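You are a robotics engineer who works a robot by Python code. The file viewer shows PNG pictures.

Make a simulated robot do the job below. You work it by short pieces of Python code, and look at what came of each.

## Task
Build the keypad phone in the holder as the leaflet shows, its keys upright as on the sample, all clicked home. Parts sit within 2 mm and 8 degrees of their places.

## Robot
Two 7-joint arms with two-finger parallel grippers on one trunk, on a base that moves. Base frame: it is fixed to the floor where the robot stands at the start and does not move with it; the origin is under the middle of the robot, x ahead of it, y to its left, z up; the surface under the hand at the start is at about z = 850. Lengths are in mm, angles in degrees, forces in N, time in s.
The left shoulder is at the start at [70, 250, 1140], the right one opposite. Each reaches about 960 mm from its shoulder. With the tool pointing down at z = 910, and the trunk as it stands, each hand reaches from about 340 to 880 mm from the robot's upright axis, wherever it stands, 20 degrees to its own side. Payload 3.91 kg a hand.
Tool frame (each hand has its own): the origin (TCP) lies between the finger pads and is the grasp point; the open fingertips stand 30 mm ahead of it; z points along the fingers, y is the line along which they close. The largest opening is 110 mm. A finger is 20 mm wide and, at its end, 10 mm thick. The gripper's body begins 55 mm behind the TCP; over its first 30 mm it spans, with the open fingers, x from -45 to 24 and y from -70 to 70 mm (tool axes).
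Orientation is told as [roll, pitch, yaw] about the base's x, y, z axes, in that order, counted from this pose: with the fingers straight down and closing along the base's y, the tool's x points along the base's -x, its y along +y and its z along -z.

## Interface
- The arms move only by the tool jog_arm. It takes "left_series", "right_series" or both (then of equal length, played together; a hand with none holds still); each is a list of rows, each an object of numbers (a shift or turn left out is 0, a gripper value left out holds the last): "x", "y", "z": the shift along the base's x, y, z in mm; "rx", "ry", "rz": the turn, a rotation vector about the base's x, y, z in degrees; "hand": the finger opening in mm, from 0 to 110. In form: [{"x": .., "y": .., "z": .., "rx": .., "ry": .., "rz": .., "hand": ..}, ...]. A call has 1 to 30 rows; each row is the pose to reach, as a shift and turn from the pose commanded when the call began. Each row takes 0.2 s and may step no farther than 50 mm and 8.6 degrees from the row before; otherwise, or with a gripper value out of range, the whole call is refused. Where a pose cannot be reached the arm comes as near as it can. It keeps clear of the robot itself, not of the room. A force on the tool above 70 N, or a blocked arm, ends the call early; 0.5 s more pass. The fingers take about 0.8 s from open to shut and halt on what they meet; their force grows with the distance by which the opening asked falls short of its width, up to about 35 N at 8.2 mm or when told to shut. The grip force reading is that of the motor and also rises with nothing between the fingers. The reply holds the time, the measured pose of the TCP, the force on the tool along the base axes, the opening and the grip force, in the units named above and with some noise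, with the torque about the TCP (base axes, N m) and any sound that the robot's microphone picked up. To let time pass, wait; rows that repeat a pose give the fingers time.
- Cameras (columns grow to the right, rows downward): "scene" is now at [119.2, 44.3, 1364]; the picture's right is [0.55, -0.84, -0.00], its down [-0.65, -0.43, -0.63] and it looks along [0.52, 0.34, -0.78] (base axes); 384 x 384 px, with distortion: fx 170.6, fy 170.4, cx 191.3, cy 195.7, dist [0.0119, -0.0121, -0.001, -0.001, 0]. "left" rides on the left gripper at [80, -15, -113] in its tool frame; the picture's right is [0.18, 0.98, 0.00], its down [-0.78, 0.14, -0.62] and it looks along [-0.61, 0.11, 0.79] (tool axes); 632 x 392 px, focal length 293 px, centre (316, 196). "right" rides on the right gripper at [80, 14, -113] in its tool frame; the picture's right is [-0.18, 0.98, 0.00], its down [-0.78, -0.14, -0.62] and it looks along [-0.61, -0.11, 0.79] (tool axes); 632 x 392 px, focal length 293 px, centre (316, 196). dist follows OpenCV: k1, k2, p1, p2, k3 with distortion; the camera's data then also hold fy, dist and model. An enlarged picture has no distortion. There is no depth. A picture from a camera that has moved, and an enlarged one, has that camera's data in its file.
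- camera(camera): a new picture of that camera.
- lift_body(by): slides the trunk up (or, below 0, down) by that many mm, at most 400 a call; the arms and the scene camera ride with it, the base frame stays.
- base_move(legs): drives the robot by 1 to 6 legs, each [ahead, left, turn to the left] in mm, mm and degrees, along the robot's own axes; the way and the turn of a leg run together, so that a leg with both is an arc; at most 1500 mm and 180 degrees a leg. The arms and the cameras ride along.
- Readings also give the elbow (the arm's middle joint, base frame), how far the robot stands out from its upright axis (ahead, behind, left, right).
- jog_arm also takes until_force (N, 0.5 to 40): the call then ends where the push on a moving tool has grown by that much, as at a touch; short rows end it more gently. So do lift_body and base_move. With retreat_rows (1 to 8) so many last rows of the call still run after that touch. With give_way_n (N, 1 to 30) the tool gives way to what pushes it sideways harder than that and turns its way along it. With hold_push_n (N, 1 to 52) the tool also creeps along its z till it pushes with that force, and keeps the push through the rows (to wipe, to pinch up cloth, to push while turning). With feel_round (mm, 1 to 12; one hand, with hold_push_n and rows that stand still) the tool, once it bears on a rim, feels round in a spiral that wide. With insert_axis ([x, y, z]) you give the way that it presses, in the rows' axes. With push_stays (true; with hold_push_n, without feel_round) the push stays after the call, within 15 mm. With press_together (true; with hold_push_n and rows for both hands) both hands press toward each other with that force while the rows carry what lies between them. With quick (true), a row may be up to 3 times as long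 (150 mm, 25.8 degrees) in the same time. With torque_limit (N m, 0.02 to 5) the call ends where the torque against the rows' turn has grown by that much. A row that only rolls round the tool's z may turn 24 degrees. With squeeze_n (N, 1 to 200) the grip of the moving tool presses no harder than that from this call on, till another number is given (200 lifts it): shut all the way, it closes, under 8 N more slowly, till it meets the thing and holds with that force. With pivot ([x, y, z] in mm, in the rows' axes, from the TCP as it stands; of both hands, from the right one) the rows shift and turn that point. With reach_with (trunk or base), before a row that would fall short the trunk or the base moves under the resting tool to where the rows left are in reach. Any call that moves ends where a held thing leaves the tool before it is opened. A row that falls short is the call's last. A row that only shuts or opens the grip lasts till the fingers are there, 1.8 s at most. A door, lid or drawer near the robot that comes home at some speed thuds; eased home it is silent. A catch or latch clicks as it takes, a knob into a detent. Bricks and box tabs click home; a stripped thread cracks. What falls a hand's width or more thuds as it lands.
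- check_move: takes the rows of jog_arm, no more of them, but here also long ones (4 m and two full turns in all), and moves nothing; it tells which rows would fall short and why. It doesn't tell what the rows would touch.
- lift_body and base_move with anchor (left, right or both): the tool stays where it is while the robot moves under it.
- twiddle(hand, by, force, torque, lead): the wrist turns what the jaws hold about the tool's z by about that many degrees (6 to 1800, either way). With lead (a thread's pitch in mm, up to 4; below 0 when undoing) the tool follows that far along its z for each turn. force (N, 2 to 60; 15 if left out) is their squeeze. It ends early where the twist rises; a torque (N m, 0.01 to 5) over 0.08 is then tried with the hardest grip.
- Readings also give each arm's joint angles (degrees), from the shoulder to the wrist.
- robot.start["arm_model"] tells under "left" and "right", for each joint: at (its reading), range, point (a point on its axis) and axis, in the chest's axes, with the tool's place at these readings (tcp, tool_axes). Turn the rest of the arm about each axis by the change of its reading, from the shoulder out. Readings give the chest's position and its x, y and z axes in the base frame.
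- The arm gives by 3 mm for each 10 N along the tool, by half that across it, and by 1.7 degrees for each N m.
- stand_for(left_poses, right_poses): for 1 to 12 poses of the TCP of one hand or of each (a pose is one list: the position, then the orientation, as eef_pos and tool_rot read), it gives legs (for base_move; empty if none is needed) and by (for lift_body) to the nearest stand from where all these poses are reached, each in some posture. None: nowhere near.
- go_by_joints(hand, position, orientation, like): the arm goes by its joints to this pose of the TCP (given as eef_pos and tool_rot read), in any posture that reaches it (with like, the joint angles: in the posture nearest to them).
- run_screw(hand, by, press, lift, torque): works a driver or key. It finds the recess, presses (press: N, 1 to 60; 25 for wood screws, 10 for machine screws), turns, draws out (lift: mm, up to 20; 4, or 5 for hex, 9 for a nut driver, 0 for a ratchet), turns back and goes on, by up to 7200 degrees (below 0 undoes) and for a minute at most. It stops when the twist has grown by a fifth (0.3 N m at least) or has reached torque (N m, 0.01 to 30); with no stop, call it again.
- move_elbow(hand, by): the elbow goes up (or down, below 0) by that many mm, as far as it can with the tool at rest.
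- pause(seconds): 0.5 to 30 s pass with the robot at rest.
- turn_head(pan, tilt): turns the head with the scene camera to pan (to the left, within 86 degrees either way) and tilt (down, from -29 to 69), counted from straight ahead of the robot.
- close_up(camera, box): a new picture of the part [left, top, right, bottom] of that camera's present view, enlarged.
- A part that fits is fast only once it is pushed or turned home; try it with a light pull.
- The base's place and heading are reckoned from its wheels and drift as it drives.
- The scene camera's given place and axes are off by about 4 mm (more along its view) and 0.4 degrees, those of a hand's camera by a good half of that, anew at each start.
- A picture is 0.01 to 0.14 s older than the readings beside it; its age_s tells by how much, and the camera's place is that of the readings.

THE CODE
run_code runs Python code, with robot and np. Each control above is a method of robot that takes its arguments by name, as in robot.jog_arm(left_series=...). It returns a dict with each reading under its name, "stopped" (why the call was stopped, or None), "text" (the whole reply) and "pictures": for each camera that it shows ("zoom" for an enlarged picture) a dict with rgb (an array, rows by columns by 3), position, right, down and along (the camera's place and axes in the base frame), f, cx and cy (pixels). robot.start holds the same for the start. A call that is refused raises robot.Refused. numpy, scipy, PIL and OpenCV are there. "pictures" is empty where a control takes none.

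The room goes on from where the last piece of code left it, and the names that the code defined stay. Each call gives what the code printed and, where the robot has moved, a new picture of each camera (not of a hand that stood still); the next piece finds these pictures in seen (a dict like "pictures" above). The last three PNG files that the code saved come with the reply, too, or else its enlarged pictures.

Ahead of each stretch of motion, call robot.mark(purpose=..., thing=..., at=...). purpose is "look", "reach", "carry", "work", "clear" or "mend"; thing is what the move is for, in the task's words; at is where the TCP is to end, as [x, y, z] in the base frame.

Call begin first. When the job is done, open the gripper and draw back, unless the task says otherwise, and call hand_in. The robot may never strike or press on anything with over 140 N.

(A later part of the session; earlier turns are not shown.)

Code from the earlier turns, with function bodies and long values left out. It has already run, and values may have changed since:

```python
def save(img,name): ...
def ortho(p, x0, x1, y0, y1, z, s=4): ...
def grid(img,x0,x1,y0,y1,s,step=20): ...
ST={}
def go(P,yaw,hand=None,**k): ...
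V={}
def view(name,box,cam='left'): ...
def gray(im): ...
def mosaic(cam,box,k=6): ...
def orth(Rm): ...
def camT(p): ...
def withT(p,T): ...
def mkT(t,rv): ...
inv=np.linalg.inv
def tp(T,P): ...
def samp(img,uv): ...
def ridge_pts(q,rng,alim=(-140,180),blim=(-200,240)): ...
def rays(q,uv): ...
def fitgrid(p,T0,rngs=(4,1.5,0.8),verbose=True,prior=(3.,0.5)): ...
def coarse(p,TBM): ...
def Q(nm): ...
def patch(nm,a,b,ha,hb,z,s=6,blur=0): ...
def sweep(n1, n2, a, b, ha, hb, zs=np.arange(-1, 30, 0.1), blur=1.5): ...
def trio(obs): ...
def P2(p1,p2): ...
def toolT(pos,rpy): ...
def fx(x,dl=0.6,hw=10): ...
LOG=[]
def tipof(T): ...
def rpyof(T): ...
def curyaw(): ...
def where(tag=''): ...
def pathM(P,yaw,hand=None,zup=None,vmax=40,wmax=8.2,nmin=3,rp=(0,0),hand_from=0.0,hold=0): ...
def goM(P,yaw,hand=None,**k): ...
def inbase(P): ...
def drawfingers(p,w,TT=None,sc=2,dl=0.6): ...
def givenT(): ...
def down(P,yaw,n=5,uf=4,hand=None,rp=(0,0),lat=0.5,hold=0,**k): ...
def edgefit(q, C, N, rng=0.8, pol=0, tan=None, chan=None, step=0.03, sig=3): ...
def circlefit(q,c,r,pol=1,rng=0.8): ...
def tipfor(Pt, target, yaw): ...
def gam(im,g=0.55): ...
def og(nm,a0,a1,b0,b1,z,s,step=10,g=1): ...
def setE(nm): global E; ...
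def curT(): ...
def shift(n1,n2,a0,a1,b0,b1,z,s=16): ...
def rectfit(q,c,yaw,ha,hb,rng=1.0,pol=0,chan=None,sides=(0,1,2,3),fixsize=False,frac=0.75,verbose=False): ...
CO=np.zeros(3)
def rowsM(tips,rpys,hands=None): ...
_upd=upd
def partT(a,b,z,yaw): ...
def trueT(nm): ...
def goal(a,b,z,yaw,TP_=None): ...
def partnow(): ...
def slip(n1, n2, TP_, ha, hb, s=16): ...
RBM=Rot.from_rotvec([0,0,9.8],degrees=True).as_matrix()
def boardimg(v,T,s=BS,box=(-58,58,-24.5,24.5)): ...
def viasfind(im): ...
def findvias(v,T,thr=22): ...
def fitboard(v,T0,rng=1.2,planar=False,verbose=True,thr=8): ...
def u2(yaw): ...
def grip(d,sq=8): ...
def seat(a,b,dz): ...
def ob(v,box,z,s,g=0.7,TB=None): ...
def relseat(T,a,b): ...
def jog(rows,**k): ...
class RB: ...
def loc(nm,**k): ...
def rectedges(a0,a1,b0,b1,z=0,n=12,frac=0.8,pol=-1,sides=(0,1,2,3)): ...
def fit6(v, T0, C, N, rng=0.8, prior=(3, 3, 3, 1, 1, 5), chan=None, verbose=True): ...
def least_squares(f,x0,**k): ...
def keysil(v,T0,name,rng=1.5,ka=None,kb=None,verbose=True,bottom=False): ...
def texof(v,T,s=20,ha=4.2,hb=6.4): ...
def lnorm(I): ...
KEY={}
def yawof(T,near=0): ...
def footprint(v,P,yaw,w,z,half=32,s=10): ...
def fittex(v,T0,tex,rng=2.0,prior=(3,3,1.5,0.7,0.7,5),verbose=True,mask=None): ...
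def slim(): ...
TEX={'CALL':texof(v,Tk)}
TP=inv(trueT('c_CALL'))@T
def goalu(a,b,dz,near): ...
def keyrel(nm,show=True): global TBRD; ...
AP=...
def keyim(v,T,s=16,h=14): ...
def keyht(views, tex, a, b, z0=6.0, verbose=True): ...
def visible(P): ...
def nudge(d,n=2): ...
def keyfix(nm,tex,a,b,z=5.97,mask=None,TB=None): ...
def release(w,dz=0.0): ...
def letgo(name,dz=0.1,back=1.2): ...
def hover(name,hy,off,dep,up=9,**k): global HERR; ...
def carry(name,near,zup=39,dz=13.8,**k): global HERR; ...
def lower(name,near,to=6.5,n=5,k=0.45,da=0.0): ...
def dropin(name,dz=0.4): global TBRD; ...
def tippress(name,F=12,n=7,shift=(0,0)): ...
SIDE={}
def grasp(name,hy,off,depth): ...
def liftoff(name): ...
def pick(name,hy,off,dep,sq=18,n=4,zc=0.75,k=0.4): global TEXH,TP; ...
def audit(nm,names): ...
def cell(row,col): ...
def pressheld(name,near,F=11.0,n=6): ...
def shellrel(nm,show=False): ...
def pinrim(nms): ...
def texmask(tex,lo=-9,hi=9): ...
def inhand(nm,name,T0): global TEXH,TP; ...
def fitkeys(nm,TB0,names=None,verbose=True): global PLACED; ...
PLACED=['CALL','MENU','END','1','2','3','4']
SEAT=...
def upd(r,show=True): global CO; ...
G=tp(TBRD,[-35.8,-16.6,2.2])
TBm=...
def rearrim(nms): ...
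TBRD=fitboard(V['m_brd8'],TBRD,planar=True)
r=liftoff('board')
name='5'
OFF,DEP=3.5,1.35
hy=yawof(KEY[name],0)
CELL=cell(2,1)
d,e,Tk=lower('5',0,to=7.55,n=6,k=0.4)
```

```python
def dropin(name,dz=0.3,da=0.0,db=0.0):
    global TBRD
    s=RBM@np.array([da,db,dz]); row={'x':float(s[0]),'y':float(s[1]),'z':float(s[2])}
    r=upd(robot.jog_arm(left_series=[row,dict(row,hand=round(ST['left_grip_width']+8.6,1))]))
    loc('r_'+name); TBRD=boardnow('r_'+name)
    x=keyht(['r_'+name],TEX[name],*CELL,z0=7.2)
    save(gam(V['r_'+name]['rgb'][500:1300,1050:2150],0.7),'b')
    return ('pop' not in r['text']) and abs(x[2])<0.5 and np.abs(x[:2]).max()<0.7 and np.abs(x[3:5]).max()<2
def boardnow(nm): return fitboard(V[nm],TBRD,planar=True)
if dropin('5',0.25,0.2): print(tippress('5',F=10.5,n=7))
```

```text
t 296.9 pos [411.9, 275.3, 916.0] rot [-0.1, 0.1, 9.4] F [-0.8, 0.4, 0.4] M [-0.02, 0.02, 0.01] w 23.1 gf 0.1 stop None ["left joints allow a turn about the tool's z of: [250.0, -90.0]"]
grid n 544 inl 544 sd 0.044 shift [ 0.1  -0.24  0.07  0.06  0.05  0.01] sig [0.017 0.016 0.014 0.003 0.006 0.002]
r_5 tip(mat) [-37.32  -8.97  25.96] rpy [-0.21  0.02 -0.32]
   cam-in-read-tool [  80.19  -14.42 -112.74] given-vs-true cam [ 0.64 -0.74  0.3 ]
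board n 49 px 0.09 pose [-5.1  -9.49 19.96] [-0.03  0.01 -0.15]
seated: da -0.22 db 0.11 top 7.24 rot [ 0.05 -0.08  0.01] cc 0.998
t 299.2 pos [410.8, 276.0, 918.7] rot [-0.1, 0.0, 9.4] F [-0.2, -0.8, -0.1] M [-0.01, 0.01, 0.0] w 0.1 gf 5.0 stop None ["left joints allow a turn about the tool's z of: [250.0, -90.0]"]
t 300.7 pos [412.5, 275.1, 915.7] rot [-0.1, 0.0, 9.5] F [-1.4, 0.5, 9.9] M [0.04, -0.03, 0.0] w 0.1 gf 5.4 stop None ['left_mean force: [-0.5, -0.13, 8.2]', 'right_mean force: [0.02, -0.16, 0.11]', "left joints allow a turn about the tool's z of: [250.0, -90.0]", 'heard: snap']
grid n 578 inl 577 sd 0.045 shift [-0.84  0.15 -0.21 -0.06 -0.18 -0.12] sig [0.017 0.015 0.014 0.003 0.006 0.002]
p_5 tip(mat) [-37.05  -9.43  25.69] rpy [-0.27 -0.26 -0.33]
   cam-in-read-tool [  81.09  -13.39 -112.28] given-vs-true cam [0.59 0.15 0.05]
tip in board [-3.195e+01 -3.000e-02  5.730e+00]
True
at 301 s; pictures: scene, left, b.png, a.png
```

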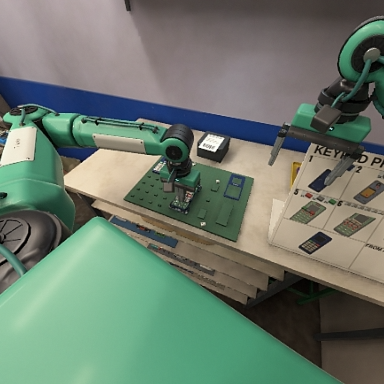

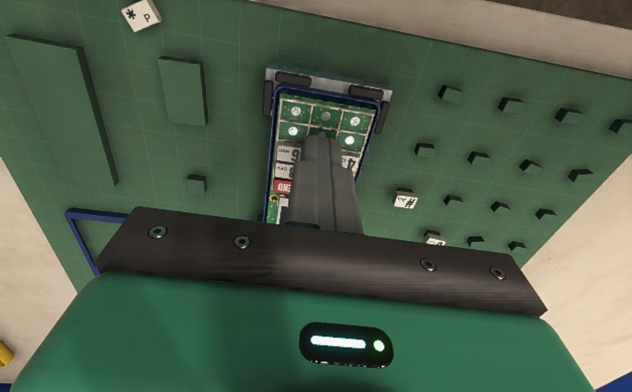

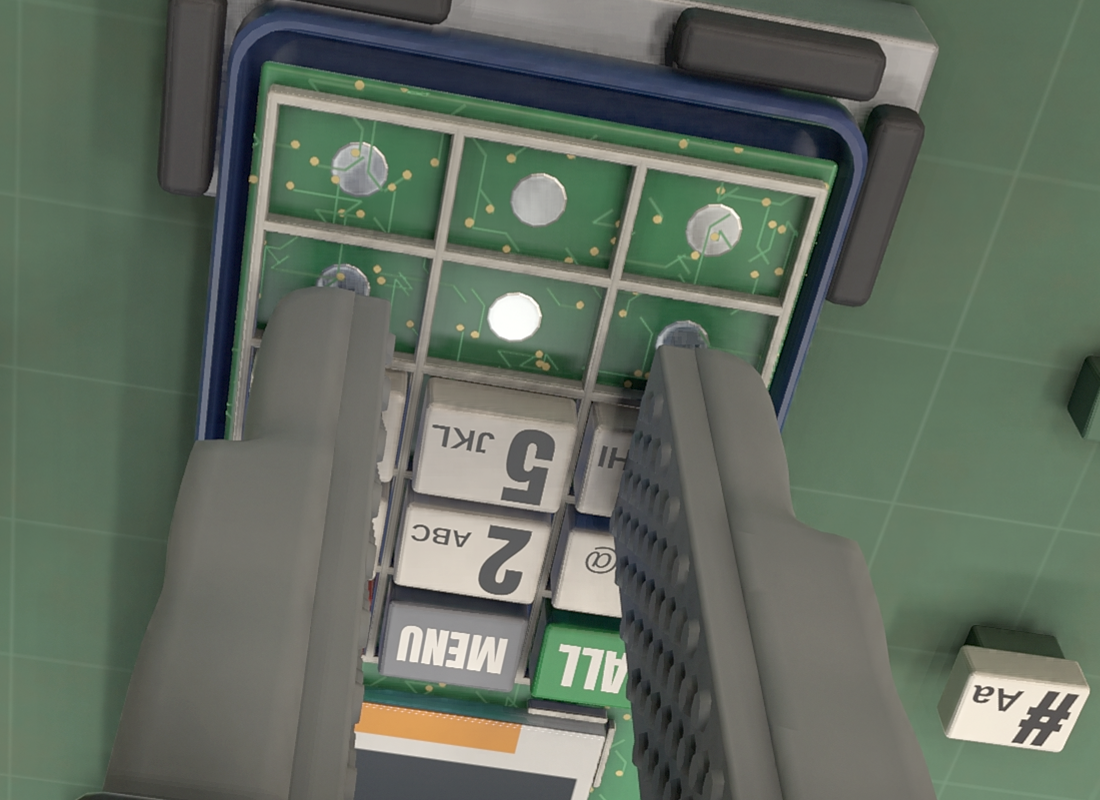

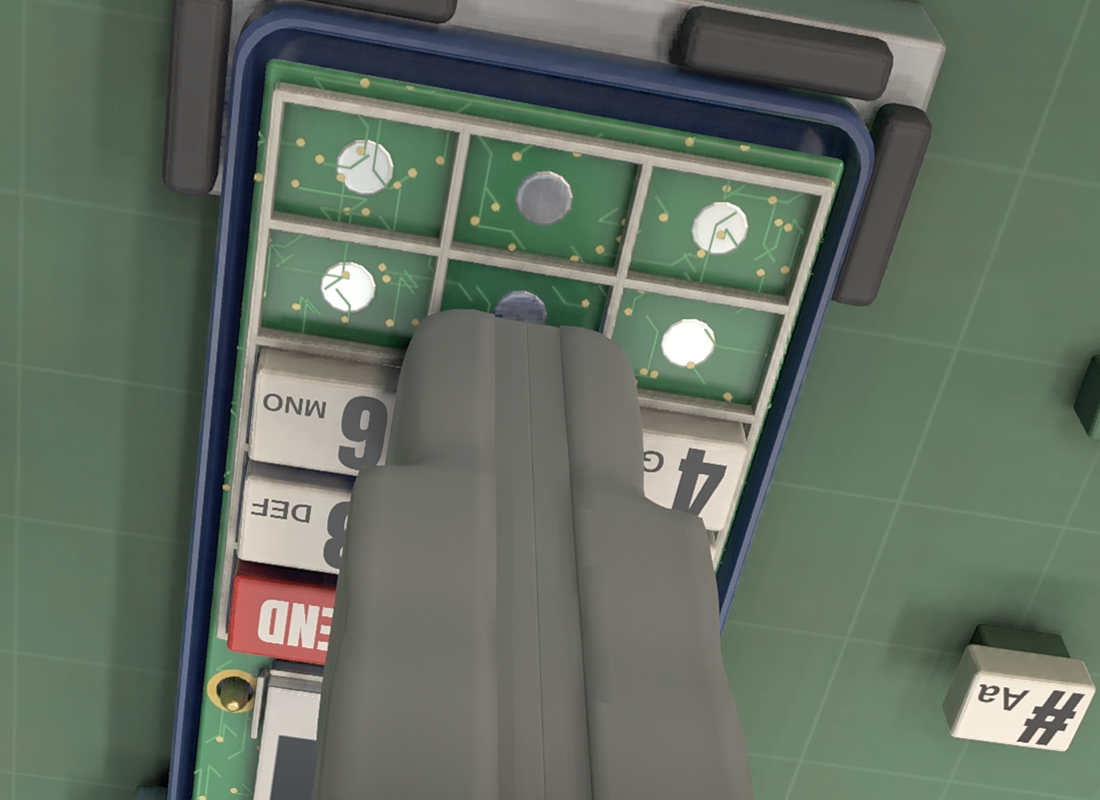

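```python
PLACED.append('5'); SEAT['5']=(0,0.02,0.0)
KEY['7']=keysil('h_earseat',partT(*AP['7']),'7',rng=3.0); KEY['7']=keysil('h_earseat',KEY['7'],'7',rng=1.0)
KEY['0']=keysil('h_earseat',partT(*AP['0']),'0',rng=3.0); KEY['0']=keysil('h_earseat',KEY['0'],'0',rng=1.0)
KEY['*']=keysil('h_brd',partT(*AP['*']),'*',rng=3.0); KEY['*']=keysil('h_ear',KEY['*'],'*',rng=1.5)
save(np.hstack([keyim('h_earseat',KEY['7'],20),keyim('h_earseat',KEY['0'],20),keyim('h_ear',KEY['*'],20)]),'a')
save(np.hstack([footprint('h_earseat',grasp('7',0,5,2),yawof(KEY['7']),22,6,half=36),footprint('h_ear',grasp('*',0,5,2),yawof(KEY['*']),22,6,half=36)]),'b')
```

```text
key 7 [112.42   3.39   6.  ] yaw -65.59 res 0.011 [(0, 456, -0.0), (1, 563, 0.01)]
key 7 [112.42   3.39   6.  ] yaw -65.54 res 0.009 [(0, 456, 0.0), (1, 563, 0.01)]
key 0 [180.34  36.11   6.  ] yaw -120.11 res 0.007 [(1, 496, -0.0), (2, 634, -0.0)]
key 0 [180.34  36.11   6.  ] yaw -120.11 res 0.007 [(1, 496, 0.0), (2, 633, -0.0)]
key * [ -85.61 -107.09    6.  ] yaw -151.85 res 0.011 [(2, 520, -0.0), (3, 578, -0.0)]
key * [ -85.58 -107.04    6.  ] yaw -151.66 res 0.010 [(0, 493, 0.0), (1, 461, 0.0)]
at 301 s; pictures: a.png, b.png
```

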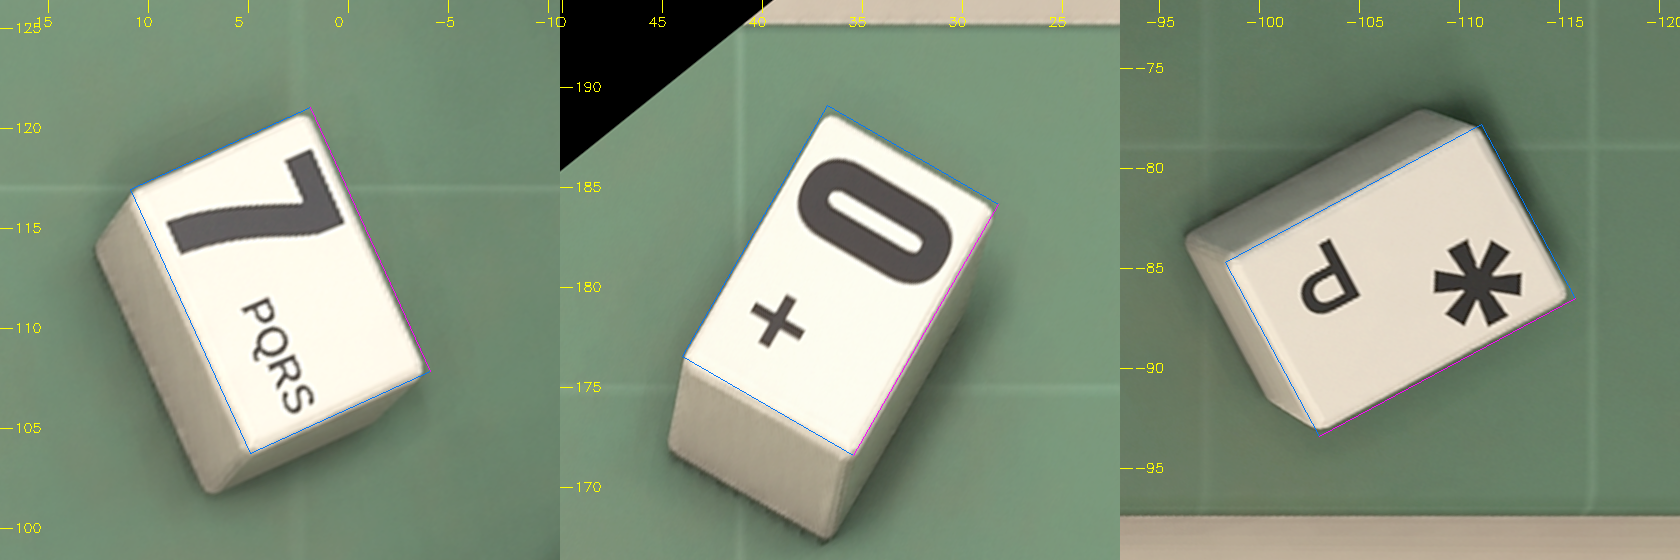

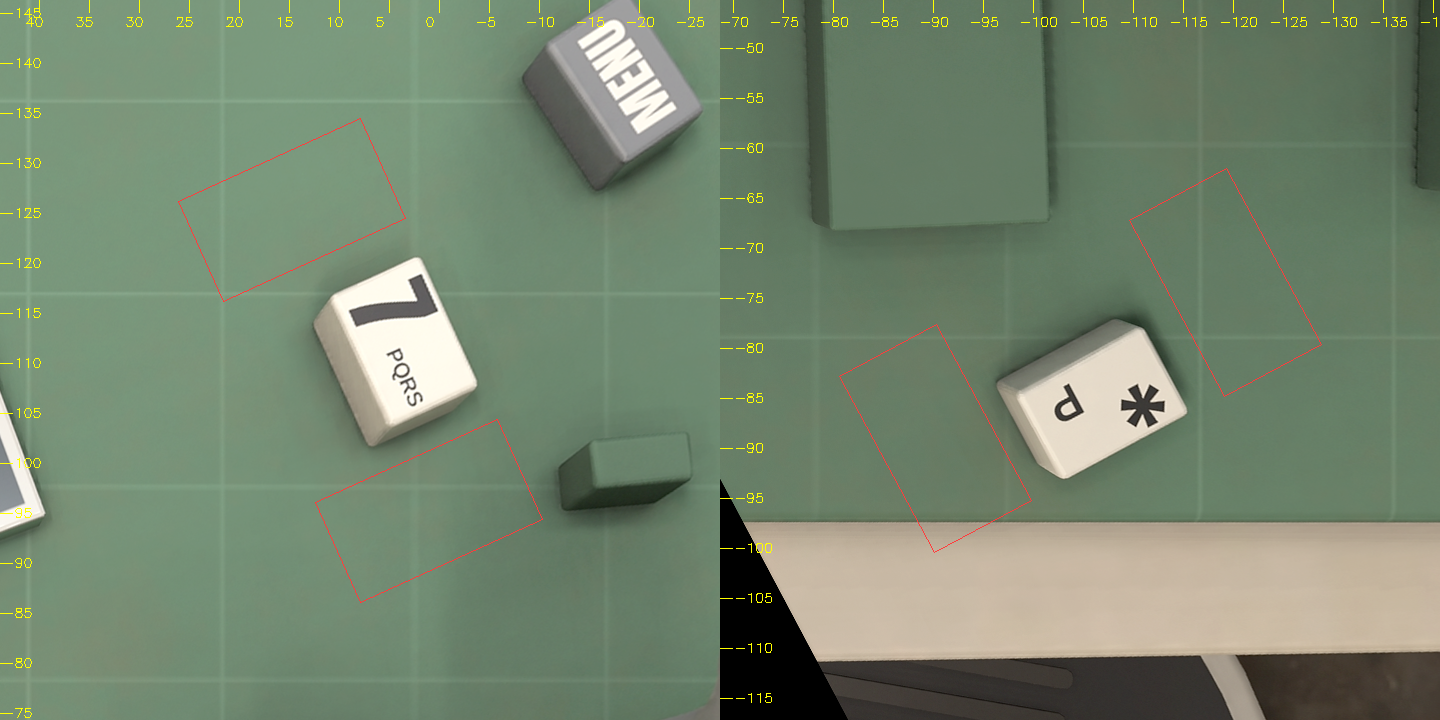

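```python
r=liftoff('5'); assert 'pop' not in r['text']
name='7'; hy=yawof(KEY[name],-66); OFF,DEP=5.0,1.8
hover(name,hy,OFF,DEP,zup=36,hand=22,hand_from=0.25)
assert 'heard' not in ST['text']
hy=yawof(KEY[name],-66)
pick(name,hy,OFF,DEP,k=0.35)
```

```text
t 301.5 pos [410.9, 275.5, 920.3] rot [-0.1, 0.1, 9.5] F [0.3, -0.4, 0.1] M [-0.03, -0.01, 0.02] w 0.1 gf 4.8 stop None ["left joints allow a turn about the tool's z of: [250.0, -90.0]"]
t 304.9 pos [557.9, 315.8, 902.0] rot [0.1, 0.4, -56.0] F [0.2, -0.1, -0.8] M [0.03, 0.01, 0.01] w 22.1 gf 0.0 stop None ["left joints allow a turn about the tool's z of: [160.0, -180.0]"]
  est tip(mat) [113.19   6.06  12.62] rpy [  0.27   0.14 -65.83]
grid n 350 inl 350 sd 0.043 shift [-0.34  0.97 -0.8  -0.13  0.3   0.05] sig [0.027 0.023 0.02  0.008 0.009 0.003]
h_7 tip(mat) [112.14   6.75  11.71] rpy [-6.000e-02  1.500e-01 -6.578e+01]
   cam-in-read-tool [  83.12  -14.59 -111.65] given-vs-true cam [ 2.03 -1.71  0.17]
key 7 [112.46   3.39   6.  ] yaw -65.59 res 0.008 [(0, 339, -0.0), (1, 325, 0.0)]
moved [ 0.04 -0.01  0.  ]
hover err [ 1.8  -1.2  -1.49]
t 306.1 pos [555.2, 317.6, 894.5] rot [0.6, 0.0, -55.9] F [0.0, 0.3, 0.0] M [-0.02, -0.02, 0.02] w 22.1 gf 0.1 stop None ["left joints allow a turn about the tool's z of: [160.0, -180.0]"]
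  est tip(mat) [110.1    8.86   4.21] rpy [  0.44  -0.25 -65.68]
grid n 322 inl 322 sd 0.043 shift [ 0.67 -0.26 -0.18 -0.15  0.04 -0.08] sig [0.026 0.022 0.02  0.008 0.009 0.003]
g_7 tip(mat) [110.58   8.15   4.16] rpy [  0.34  -0.37 -65.76]
   cam-in-read-tool [  81.81  -13.36 -111.95] given-vs-true cam [ 3.08 -2.1   0.68]
key 7 [112.44   3.38   6.  ] yaw -65.68 res 0.013 [(0, 372, 0.01), (1, 271, 0.01)]
err [-0.19 -0.22  0.04]
t 307.2 pos [555.5, 317.6, 894.9] rot [0.2, -0.2, -55.3] F [0.3, -0.2, -0.1] M [-0.01, -0.03, 0.0] w 13.9 gf 17.1 stop None ['left_mean force: [-0.02, 0.01, 0.13]', 'right_mean force: [-0.15, 0.08, -0.03]', "left joints allow a turn about the tool's z of: [160.0, -180.0]"]
grid n 334 inl 334 sd 0.042 shift [ 0.03 -0.25  0.12  0.21 -0.09 -0.13] sig [0.025 0.021 0.02  0.008 0.008 0.003]
c_7 tip(mat) [110.83   8.08   4.51] rpy [  0.1   -0.42 -65.29]
   cam-in-read-tool [  81.68  -13.45 -112.13] given-vs-true cam [ 2.97 -1.99  0.72]
tex cc 0.987 pose [112.74   4.02   6.31] [-1.00e-02 -7.00e-02 -6.51e+01]
in hand x -4.50 y 0.04 depth 1.77
at 307 s; pictures: scene, left, a.png
```

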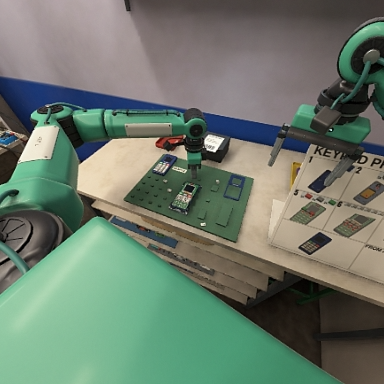

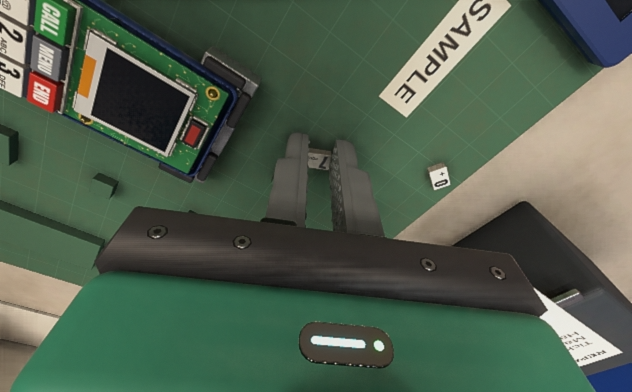

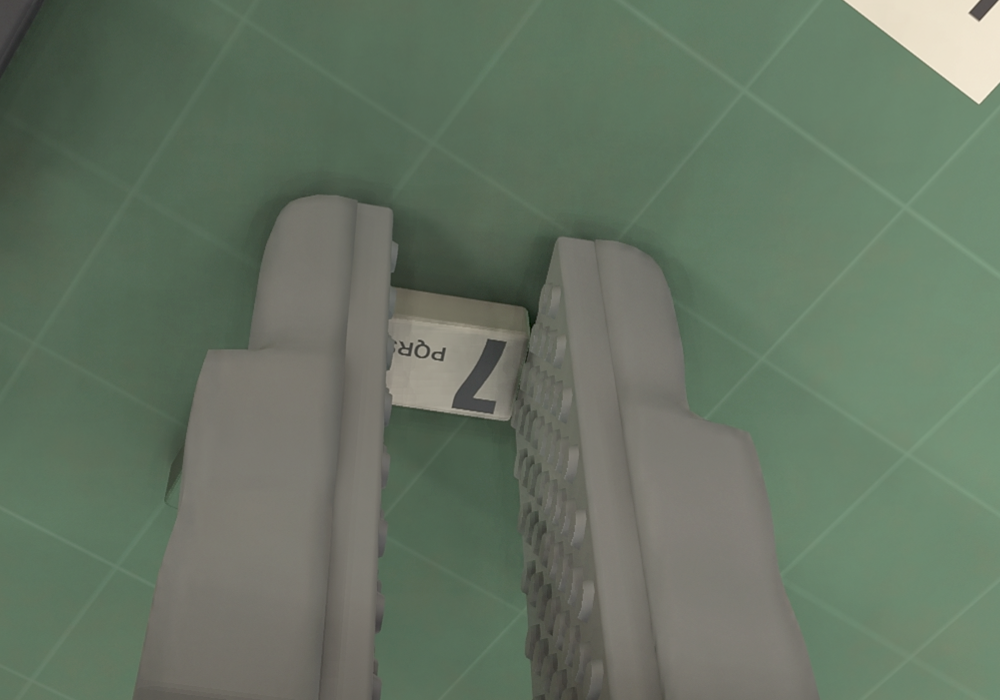

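```python
CELL=cell(3,0)
d,e,Tk=carry('7',0,dz=14.6,zup=41)
T=inhand('s_7','7',trueT('s_7')@TP); relseat(T,*CELL)
audit('s_7',['6'])
```

```text
t 311.4 pos [397.1, 289.7, 923.7] rot [0.2, 0.5, 9.3] F [0.9, -0.4, -0.4] M [0.01, -0.01, -0.02] w 13.9 gf 17.0 stop None ['left_mean force: [0.22, 0.31, -0.57]', 'right_mean force: [0.17, -0.08, -0.23]', "left joints allow a turn about the tool's z of: [240.0, -90.0]"]
  est tip(mat) [-50.41   8.37  33.3 ] rpy [-0.04  0.49 -0.69]
grid n 544 inl 544 sd 0.045 shift [ 0.71 -1.17 -0.24  0.12 -0.24  0.09] sig [0.019 0.017 0.014 0.003 0.006 0.002]
s_7 tip(mat) [-49.1    7.63  33.44] rpy [ 0.08  0.25 -0.6 ]
   cam-in-read-tool [  78.95  -12.88 -112.46] given-vs-true cam [1.79 0.79 0.49]
hover err [0.35 0.63 0.68]
board n 44 px 0.07 pose [-5.06 -9.41 19.96] [-0.03  0.01 -0.06]
tex cc 0.995 pose [-44.63   7.61  35.27] [-0.13  0.71 -0.38]
   part vs seat: d [ 0.32  0.58 15.32] rot [-0.1   0.71 -0.32]
   part vs seat: d [ 0.35  0.59 15.24] rot [ 0.    0.6  -0.35]
tex cc 0.982 pose [-44.63   7.61  35.27] [-0.17  0.67 -0.38]
in hand x -4.47 y 0.03 depth 1.85
   part vs seat: d [ 0.32  0.58 15.32] rot [-0.14  0.66 -0.32]
    6 s_7 da -0.03 db -0.03 yaw 0.14 cc 0.997
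at 311 s; pictures: scene, left, a.png
```

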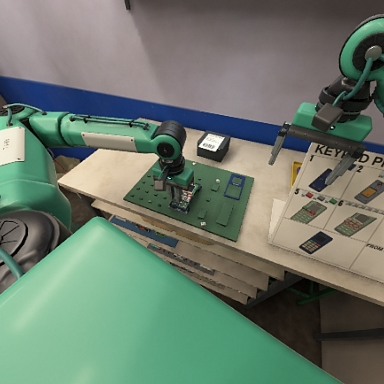

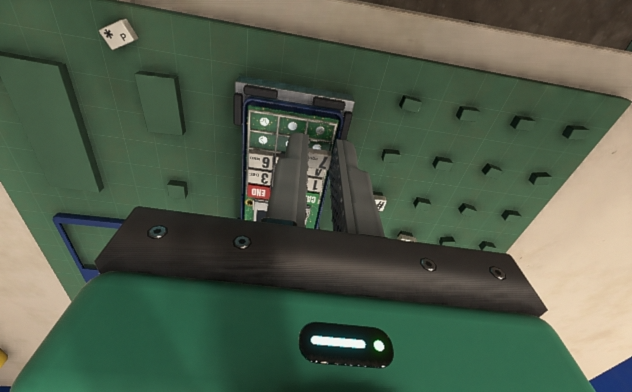

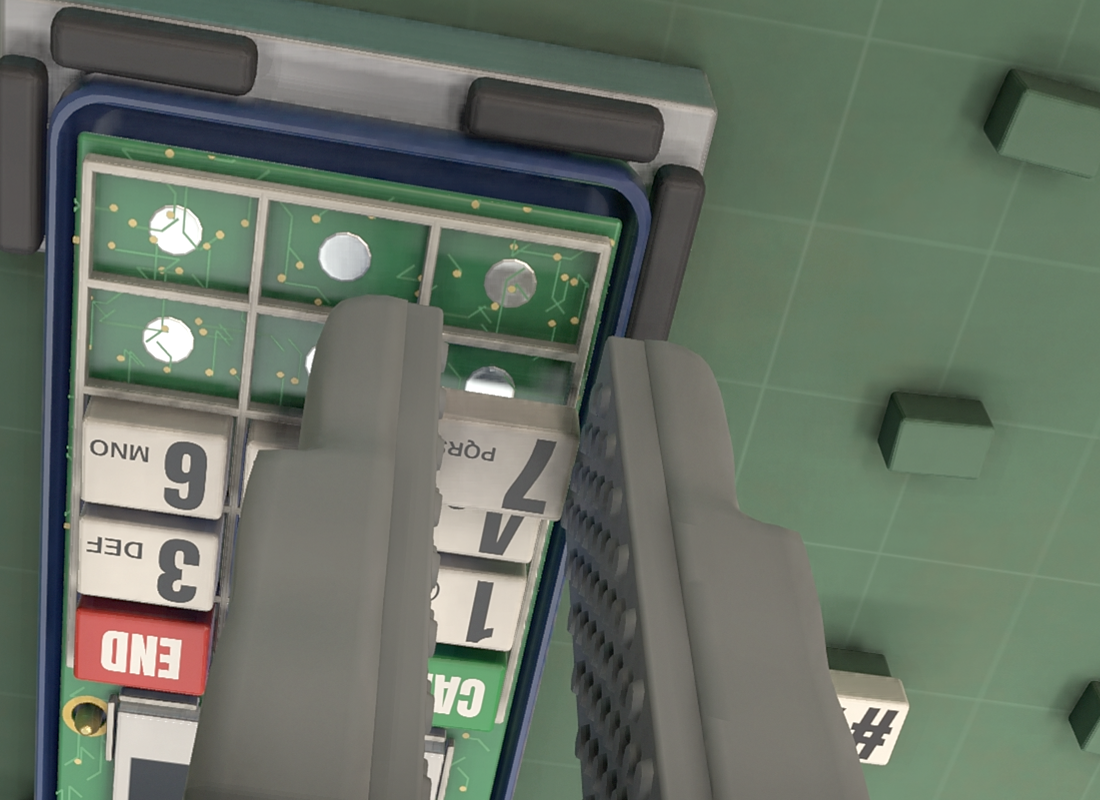

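```python
d,e,Tk=lower('7',0,n=6,k=0.4)
if d[2]<7.7 and np.abs(d[:2]).max()<0.6:
    print(pressheld('7',0,F=9.8,n=5)); fitboard(V['p_7'],TBRD,planar=False); print(CO)
```

```text
t 313.0 pos [396.4, 288.5, 915.0] rot [0.2, 0.1, 9.7] F [-0.3, -1.0, 0.6] M [-0.06, -0.02, 0.0] w 13.9 gf 17.6 stop None ["left joints allow a turn about the tool's z of: [240.0, -90.0]"]
  est tip(mat) [-49.75   6.54  24.74] rpy [ 0.08 -0.15 -0.2 ]
grid n 496 inl 496 sd 0.045 shift [ 0.34 -0.15  0.4   0.11  0.06  0.07] sig [0.019 0.017 0.015 0.003 0.006 0.002]
i_7 tip(mat) [-49.58   6.77  25.09] rpy [ 0.19 -0.09 -0.13]
   cam-in-read-tool [  79.51  -13.74 -113.11] given-vs-true cam [0.87 0.13 0.75]
board n 41 px 0.08 pose [ -5.42 -10.12  19.96] [-0.03  0.01 -0.1 ]
tex cc 0.999 pose [-45.11   6.78  26.93] [-0.06  0.31  0.1 ]
   part vs seat: d [0.19 0.45 6.98] rot [-0.03  0.3   0.2 ]
   part vs seat: d [0.18 0.45 6.99] rot [-0.03  0.32  0.19]
t 314.2 pos [396.5, 289.5, 912.6] rot [0.4, 0.0, 9.8] F [-1.1, -1.0, 11.6] M [0.02, -0.05, 0.0] w 13.9 gf 16.8 stop None ['left_mean force: [-0.72, -0.62, 7.36]', 'right_mean force: [-0.02, -0.07, 0.03]', "left joints allow a turn about the tool's z of: [240.0, -90.0]", 'heard: snap, pop']
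grid n 485 inl 485 sd 0.046 shift [-0.53 -0.38  0.36 -0.22 -0.08 -0.1 ] sig [0.02  0.018 0.016 0.003 0.007 0.002]
p_7 tip(mat) [-49.54   6.76  23.1 ] rpy [ 0.17 -0.27 -0.13]
   cam-in-read-tool [  81.16  -14.92 -113.91] given-vs-true cam [-0.25 -0.65  1.19]
board n 40 px 0.17 pose [-5.47 -9.78 19.96] [-0.03  0.01 -0.2 ]
tex cc 0.997 pose [-45.04   6.8   25.39] [ 0.16 -0.03  0.14]
   part vs seat: d [0.29 0.05 5.43] rot [ 0.2  -0.03  0.34]
   part vs seat: d [0.24 0.03 5.01] rot [-0.05  0.14  0.29]
tip in board [-44.12  16.38   3.14]
(True, array([0.28614972, 0.04762922, 5.43282692]))
board n 40 px 0.06 pose [-5.35 -9.79 19.76] [-0.12 -0.04 -0.22]
[ 0.13449681  0.08362767 -3.364     ]
at 314 s; pictures: scene, left, a.png
```

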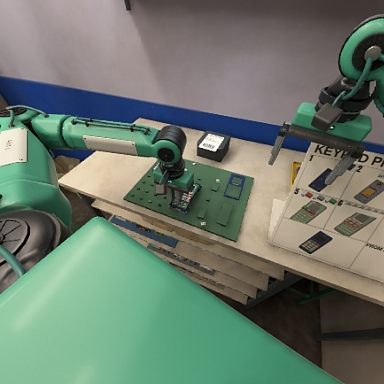

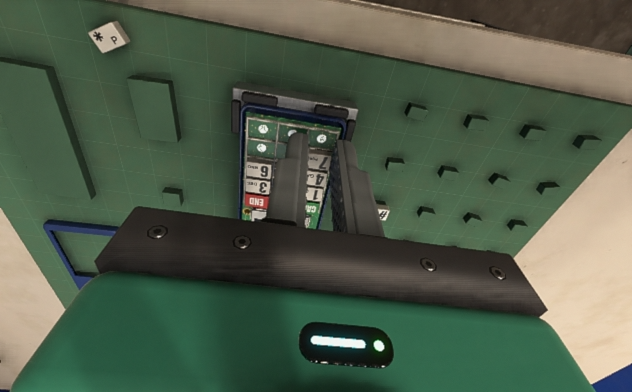

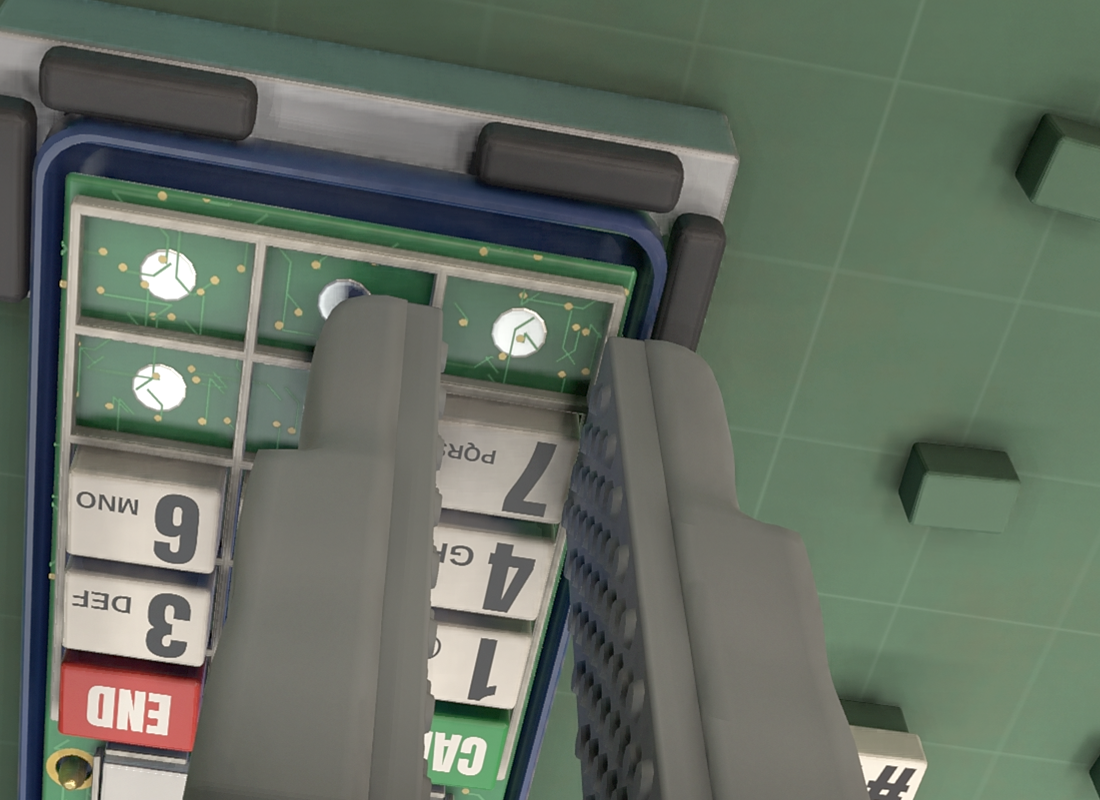

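```python
def unhand(name,dz=-0.2):
    robot.mark(purpose='clear',thing=name+' key',at=inbase(tipof(curT())))
    T0=curT(); p0=tipof(T0); r0=rpyof(T0); w=round(ST['left_grip_width']+8.6,1); p1=p0+[0,0,dz]
    return upd(robot.jog_arm(left_series=rowsM([p1,p1,p1],[r0]*3,[None,None,w])))
r=unhand('7',0.1)
PLACED.append('7'); SEAT['7']=(0,0,0.3)
loc('r_7'); TBm=fitboard(V['r_7'],TBRD,planar=False); TBRD=fitboard(V['r_7'],TBRD,planar=True)
print('tip in board',tp(inv(TBm),tipof(curT())).round(2)); audit('r_7',['7','4'])
save(rearrim(['s_7','p_7','r_7']),'a')
```

```text
t 315.1 pos [396.7, 289.7, 913.5] rot [0.3, 0.3, 9.7] F [0.5, -0.6, 0.3] M [-0.01, 0.0, 0.01] w 22.8 gf 0.2 stop None ['left_mean force: [0.28, -0.35, 0.59]', 'right_mean force: [-0.2, 0.28, 0.26]', "left joints allow a turn about the tool's z of: [240.0, -90.0]"]
grid n 475 inl 475 sd 0.044 shift [-1.34 -0.35 -0.93  0.07 -0.07  0.11] sig [0.02  0.017 0.016 0.003 0.007 0.002]
r_7 tip(mat) [-50.66   6.87  23.18] rpy [ 0.14 -0.05 -0.12]
   cam-in-read-tool [  81.34  -14.22 -112.15] given-vs-true cam [0.9  0.4  0.37]
board n 37 px 0.07 pose [-5.6  -9.64 19.77] [ 0.03  0.07 -0.18]
board n 37 px 0.12 pose [-5.68 -9.65 19.96] [-0.03  0.01 -0.2 ]
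tip in board [-45.11  16.37   3.35]
    7 r_7 da -0.01 db -0.00 yaw 0.17 cc 0.996
    4 r_7 da -0.02 db -0.05 yaw -0.15 cc 0.997
at 315 s; pictures: scene, left, a.png
```

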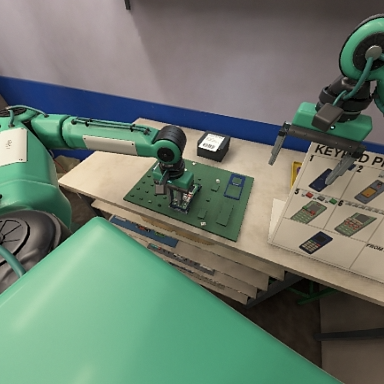

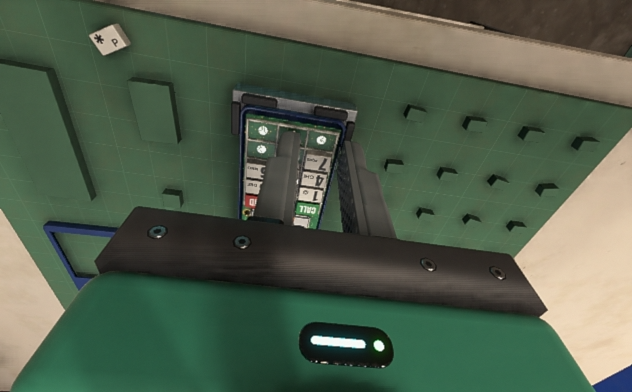

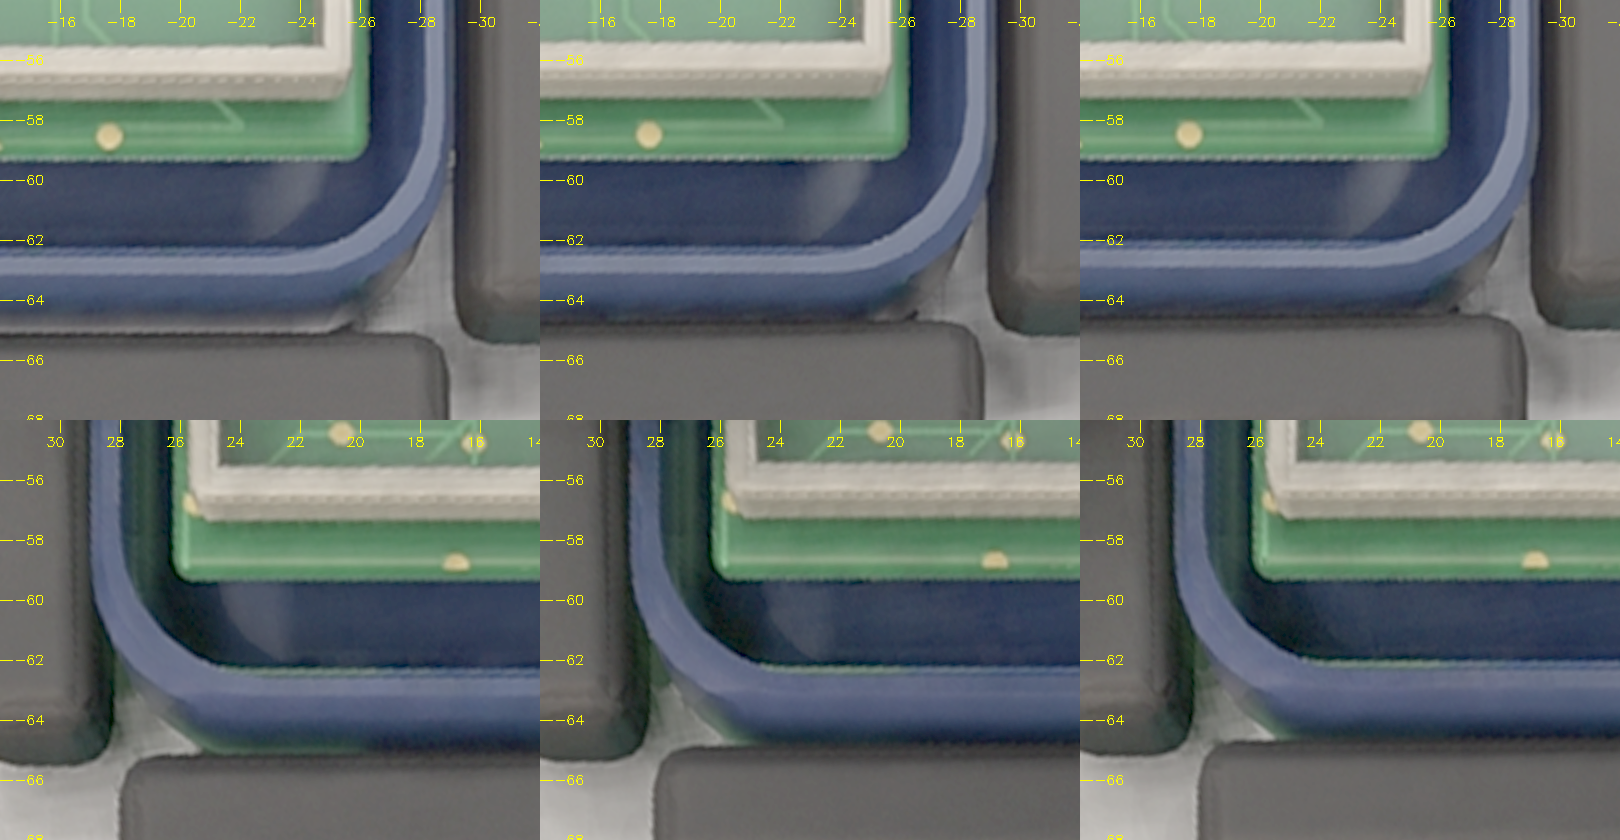

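```python
def touchboard(a,b,yaw,tag):
    G=tp(TBRD,[a,b,2.1])
    robot.mark(purpose='mend',thing='board',at=inbase(G))
    r=down(G+[0,0,-1.5],yaw,n=4,uf=3.0,lat=.4,hold=1)
    if 'snap' not in r['text']: r=upd(robot.jog_arm(left_series=[{}]*3,hold_push_n=6))
    loc(tag); TBm=fitboard(V[tag],TBRD,planar=False); print('tip in board',tp(inv(TBm),tipof(curT())).round(2))
    return r
r=touchboard(-45.8,16.2,-0.15,'m_brd10')
save(rearrim(['s_7','r_7','m_brd10']),'a')
```

```text
t 316.4 pos [396.1, 289.4, 913.1] rot [0.3, 0.2, 9.8] F [-0.2, -1.3, -0.1] M [-0.06, 0.02, 0.0] w 22.8 gf 0.1 stop stopped in row 4 (left hand): the force on the tool changed by as much as was asked; the commanded pose now lies on the row's line, as far along as the tool got ["left joints allow a turn about the tool's z of: [240.0, -90.0]", 'heard: snap', "stopped in row 4 (left hand): the force on the tool changed by as much as was asked; the commanded pose now lies on the row's line, as far along as the tool got"]
  est tip(mat) [-51.25   6.67  22.78] rpy [ 0.14 -0.15 -0.02]
grid n 463 inl 463 sd 0.043 shift [ 1.09  1.03 -0.58 -0.04  0.09 -0.08] sig [0.019 0.017 0.015 0.003 0.007 0.002]
m_brd10 tip(mat) [-50.37   7.5   22.06] rpy [ 0.11 -0.05 -0.1 ]
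   cam-in-read-tool [  80.5   -13.18 -112.19] given-vs-true cam [0.65 0.41 1.  ]
board n 34 px 0.06 pose [-5.43 -9.53 19.89] [ 0.01 -0.   -0.11]
tip in board [-44.98  16.94   2.17]
at 316 s; pictures: scene, a.png
```

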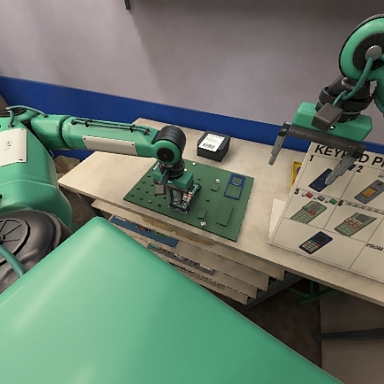

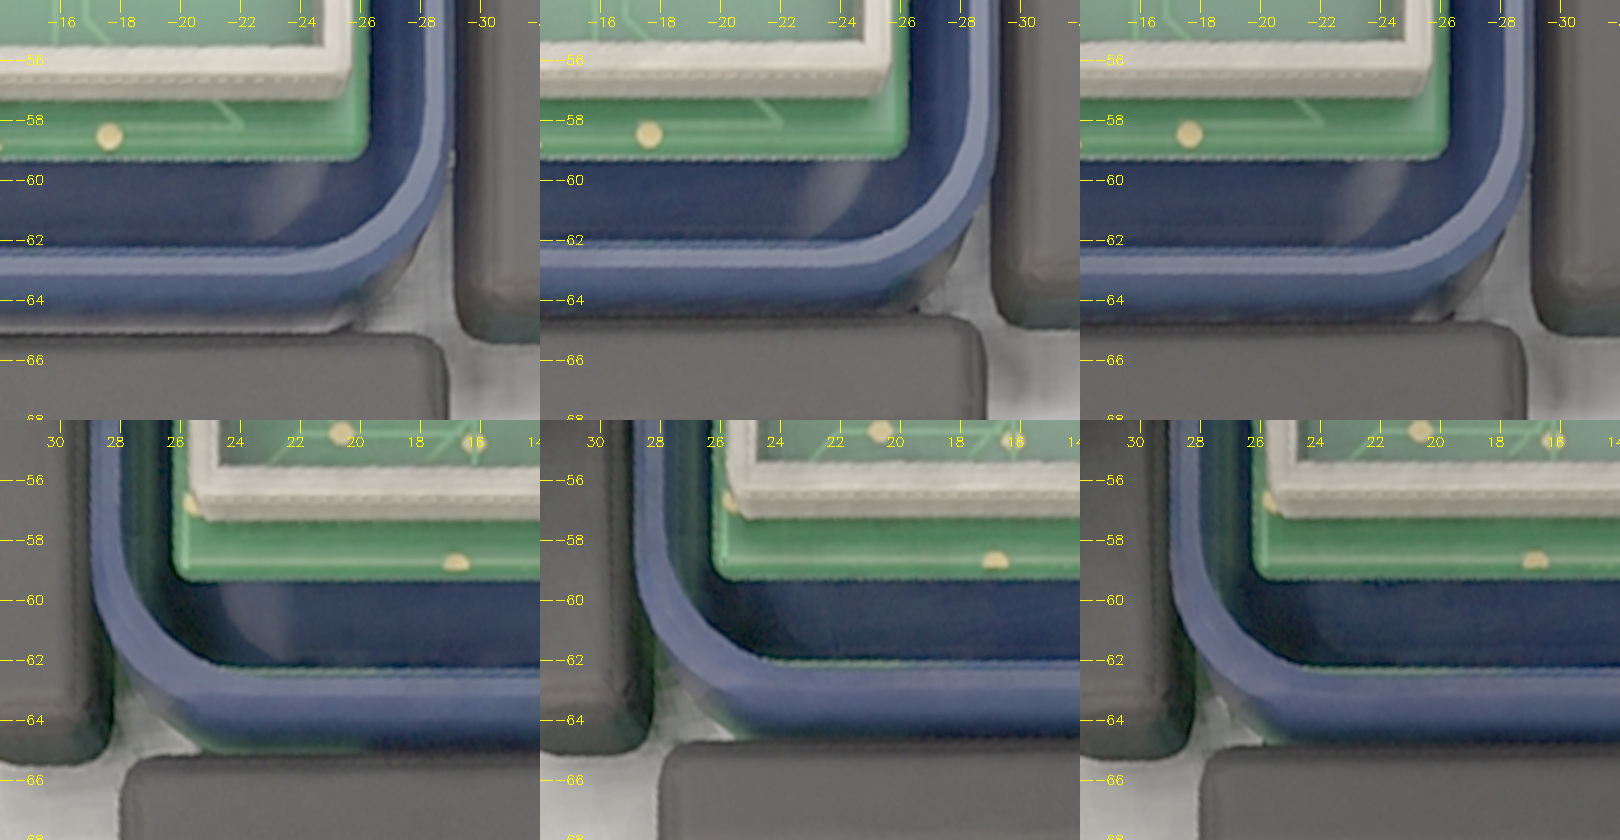

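```python
TBRD=fitboard(V['m_brd10'],TBRD,planar=True)
r=liftoff('board'); assert 'pop' not in r['text']
SIDE['9']=-1.5
name='9'; hy=yawof(KEY[name],113)-180; OFF,DEP=5.0,1.8
hover(name,hy,OFF,DEP,up=10,zup=36,rng=2.0)
save(footprint('h_9',grasp(name,hy,OFF,DEP),hy,ST['left_grip_width'],7,half=36),'b')
```

```text
board n 34 px 0.06 pose [-5.47 -9.54 19.96] [-0.03  0.01 -0.13]
t 317.1 pos [395.6, 288.4, 917.5] rot [0.3, 0.0, 9.6] F [0.4, 0.4, 0.7] M [0.02, 0.03, -0.01] w 22.8 gf 0.1 stop None ["left joints allow a turn about the tool's z of: [240.0, -90.0]"]
t 320.9 pos [583.5, 219.3, 905.8] rot [-0.1, 0.3, -57.2] F [0.4, -0.4, -0.4] M [0.01, -0.01, 0.0] w 22.8 gf 0.0 stop None ["left joints allow a turn about the tool's z of: [170.0, -170.0]"]
  est tip(mat) [122.21 -93.83  15.86] rpy [ 6.00e-02  2.00e-02 -6.71e+01]
grid n 393 inl 393 sd 0.043 shift [ 1.84 -1.61  0.11 -0.06  0.33  0.11] sig [0.03  0.025 0.016 0.008 0.009 0.003]
h_9 tip(mat) [123.32 -95.52  15.77] rpy [ -0.28   0.09 -66.99]
   cam-in-read-tool [  78.55  -14.09 -113.77] given-vs-true cam [ 1.71 -2.97  1.8 ]
key 9 [119.12 -90.69   6.  ] yaw 112.92 res 0.013 [(2, 311, 0.01), (3, 371, 0.01)]
moved [ 0.07 -0.01  0.  ]
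hover err [ 0.94 -0.82  1.57]
at 321 s; pictures: scene, left, a.png, b.png
```

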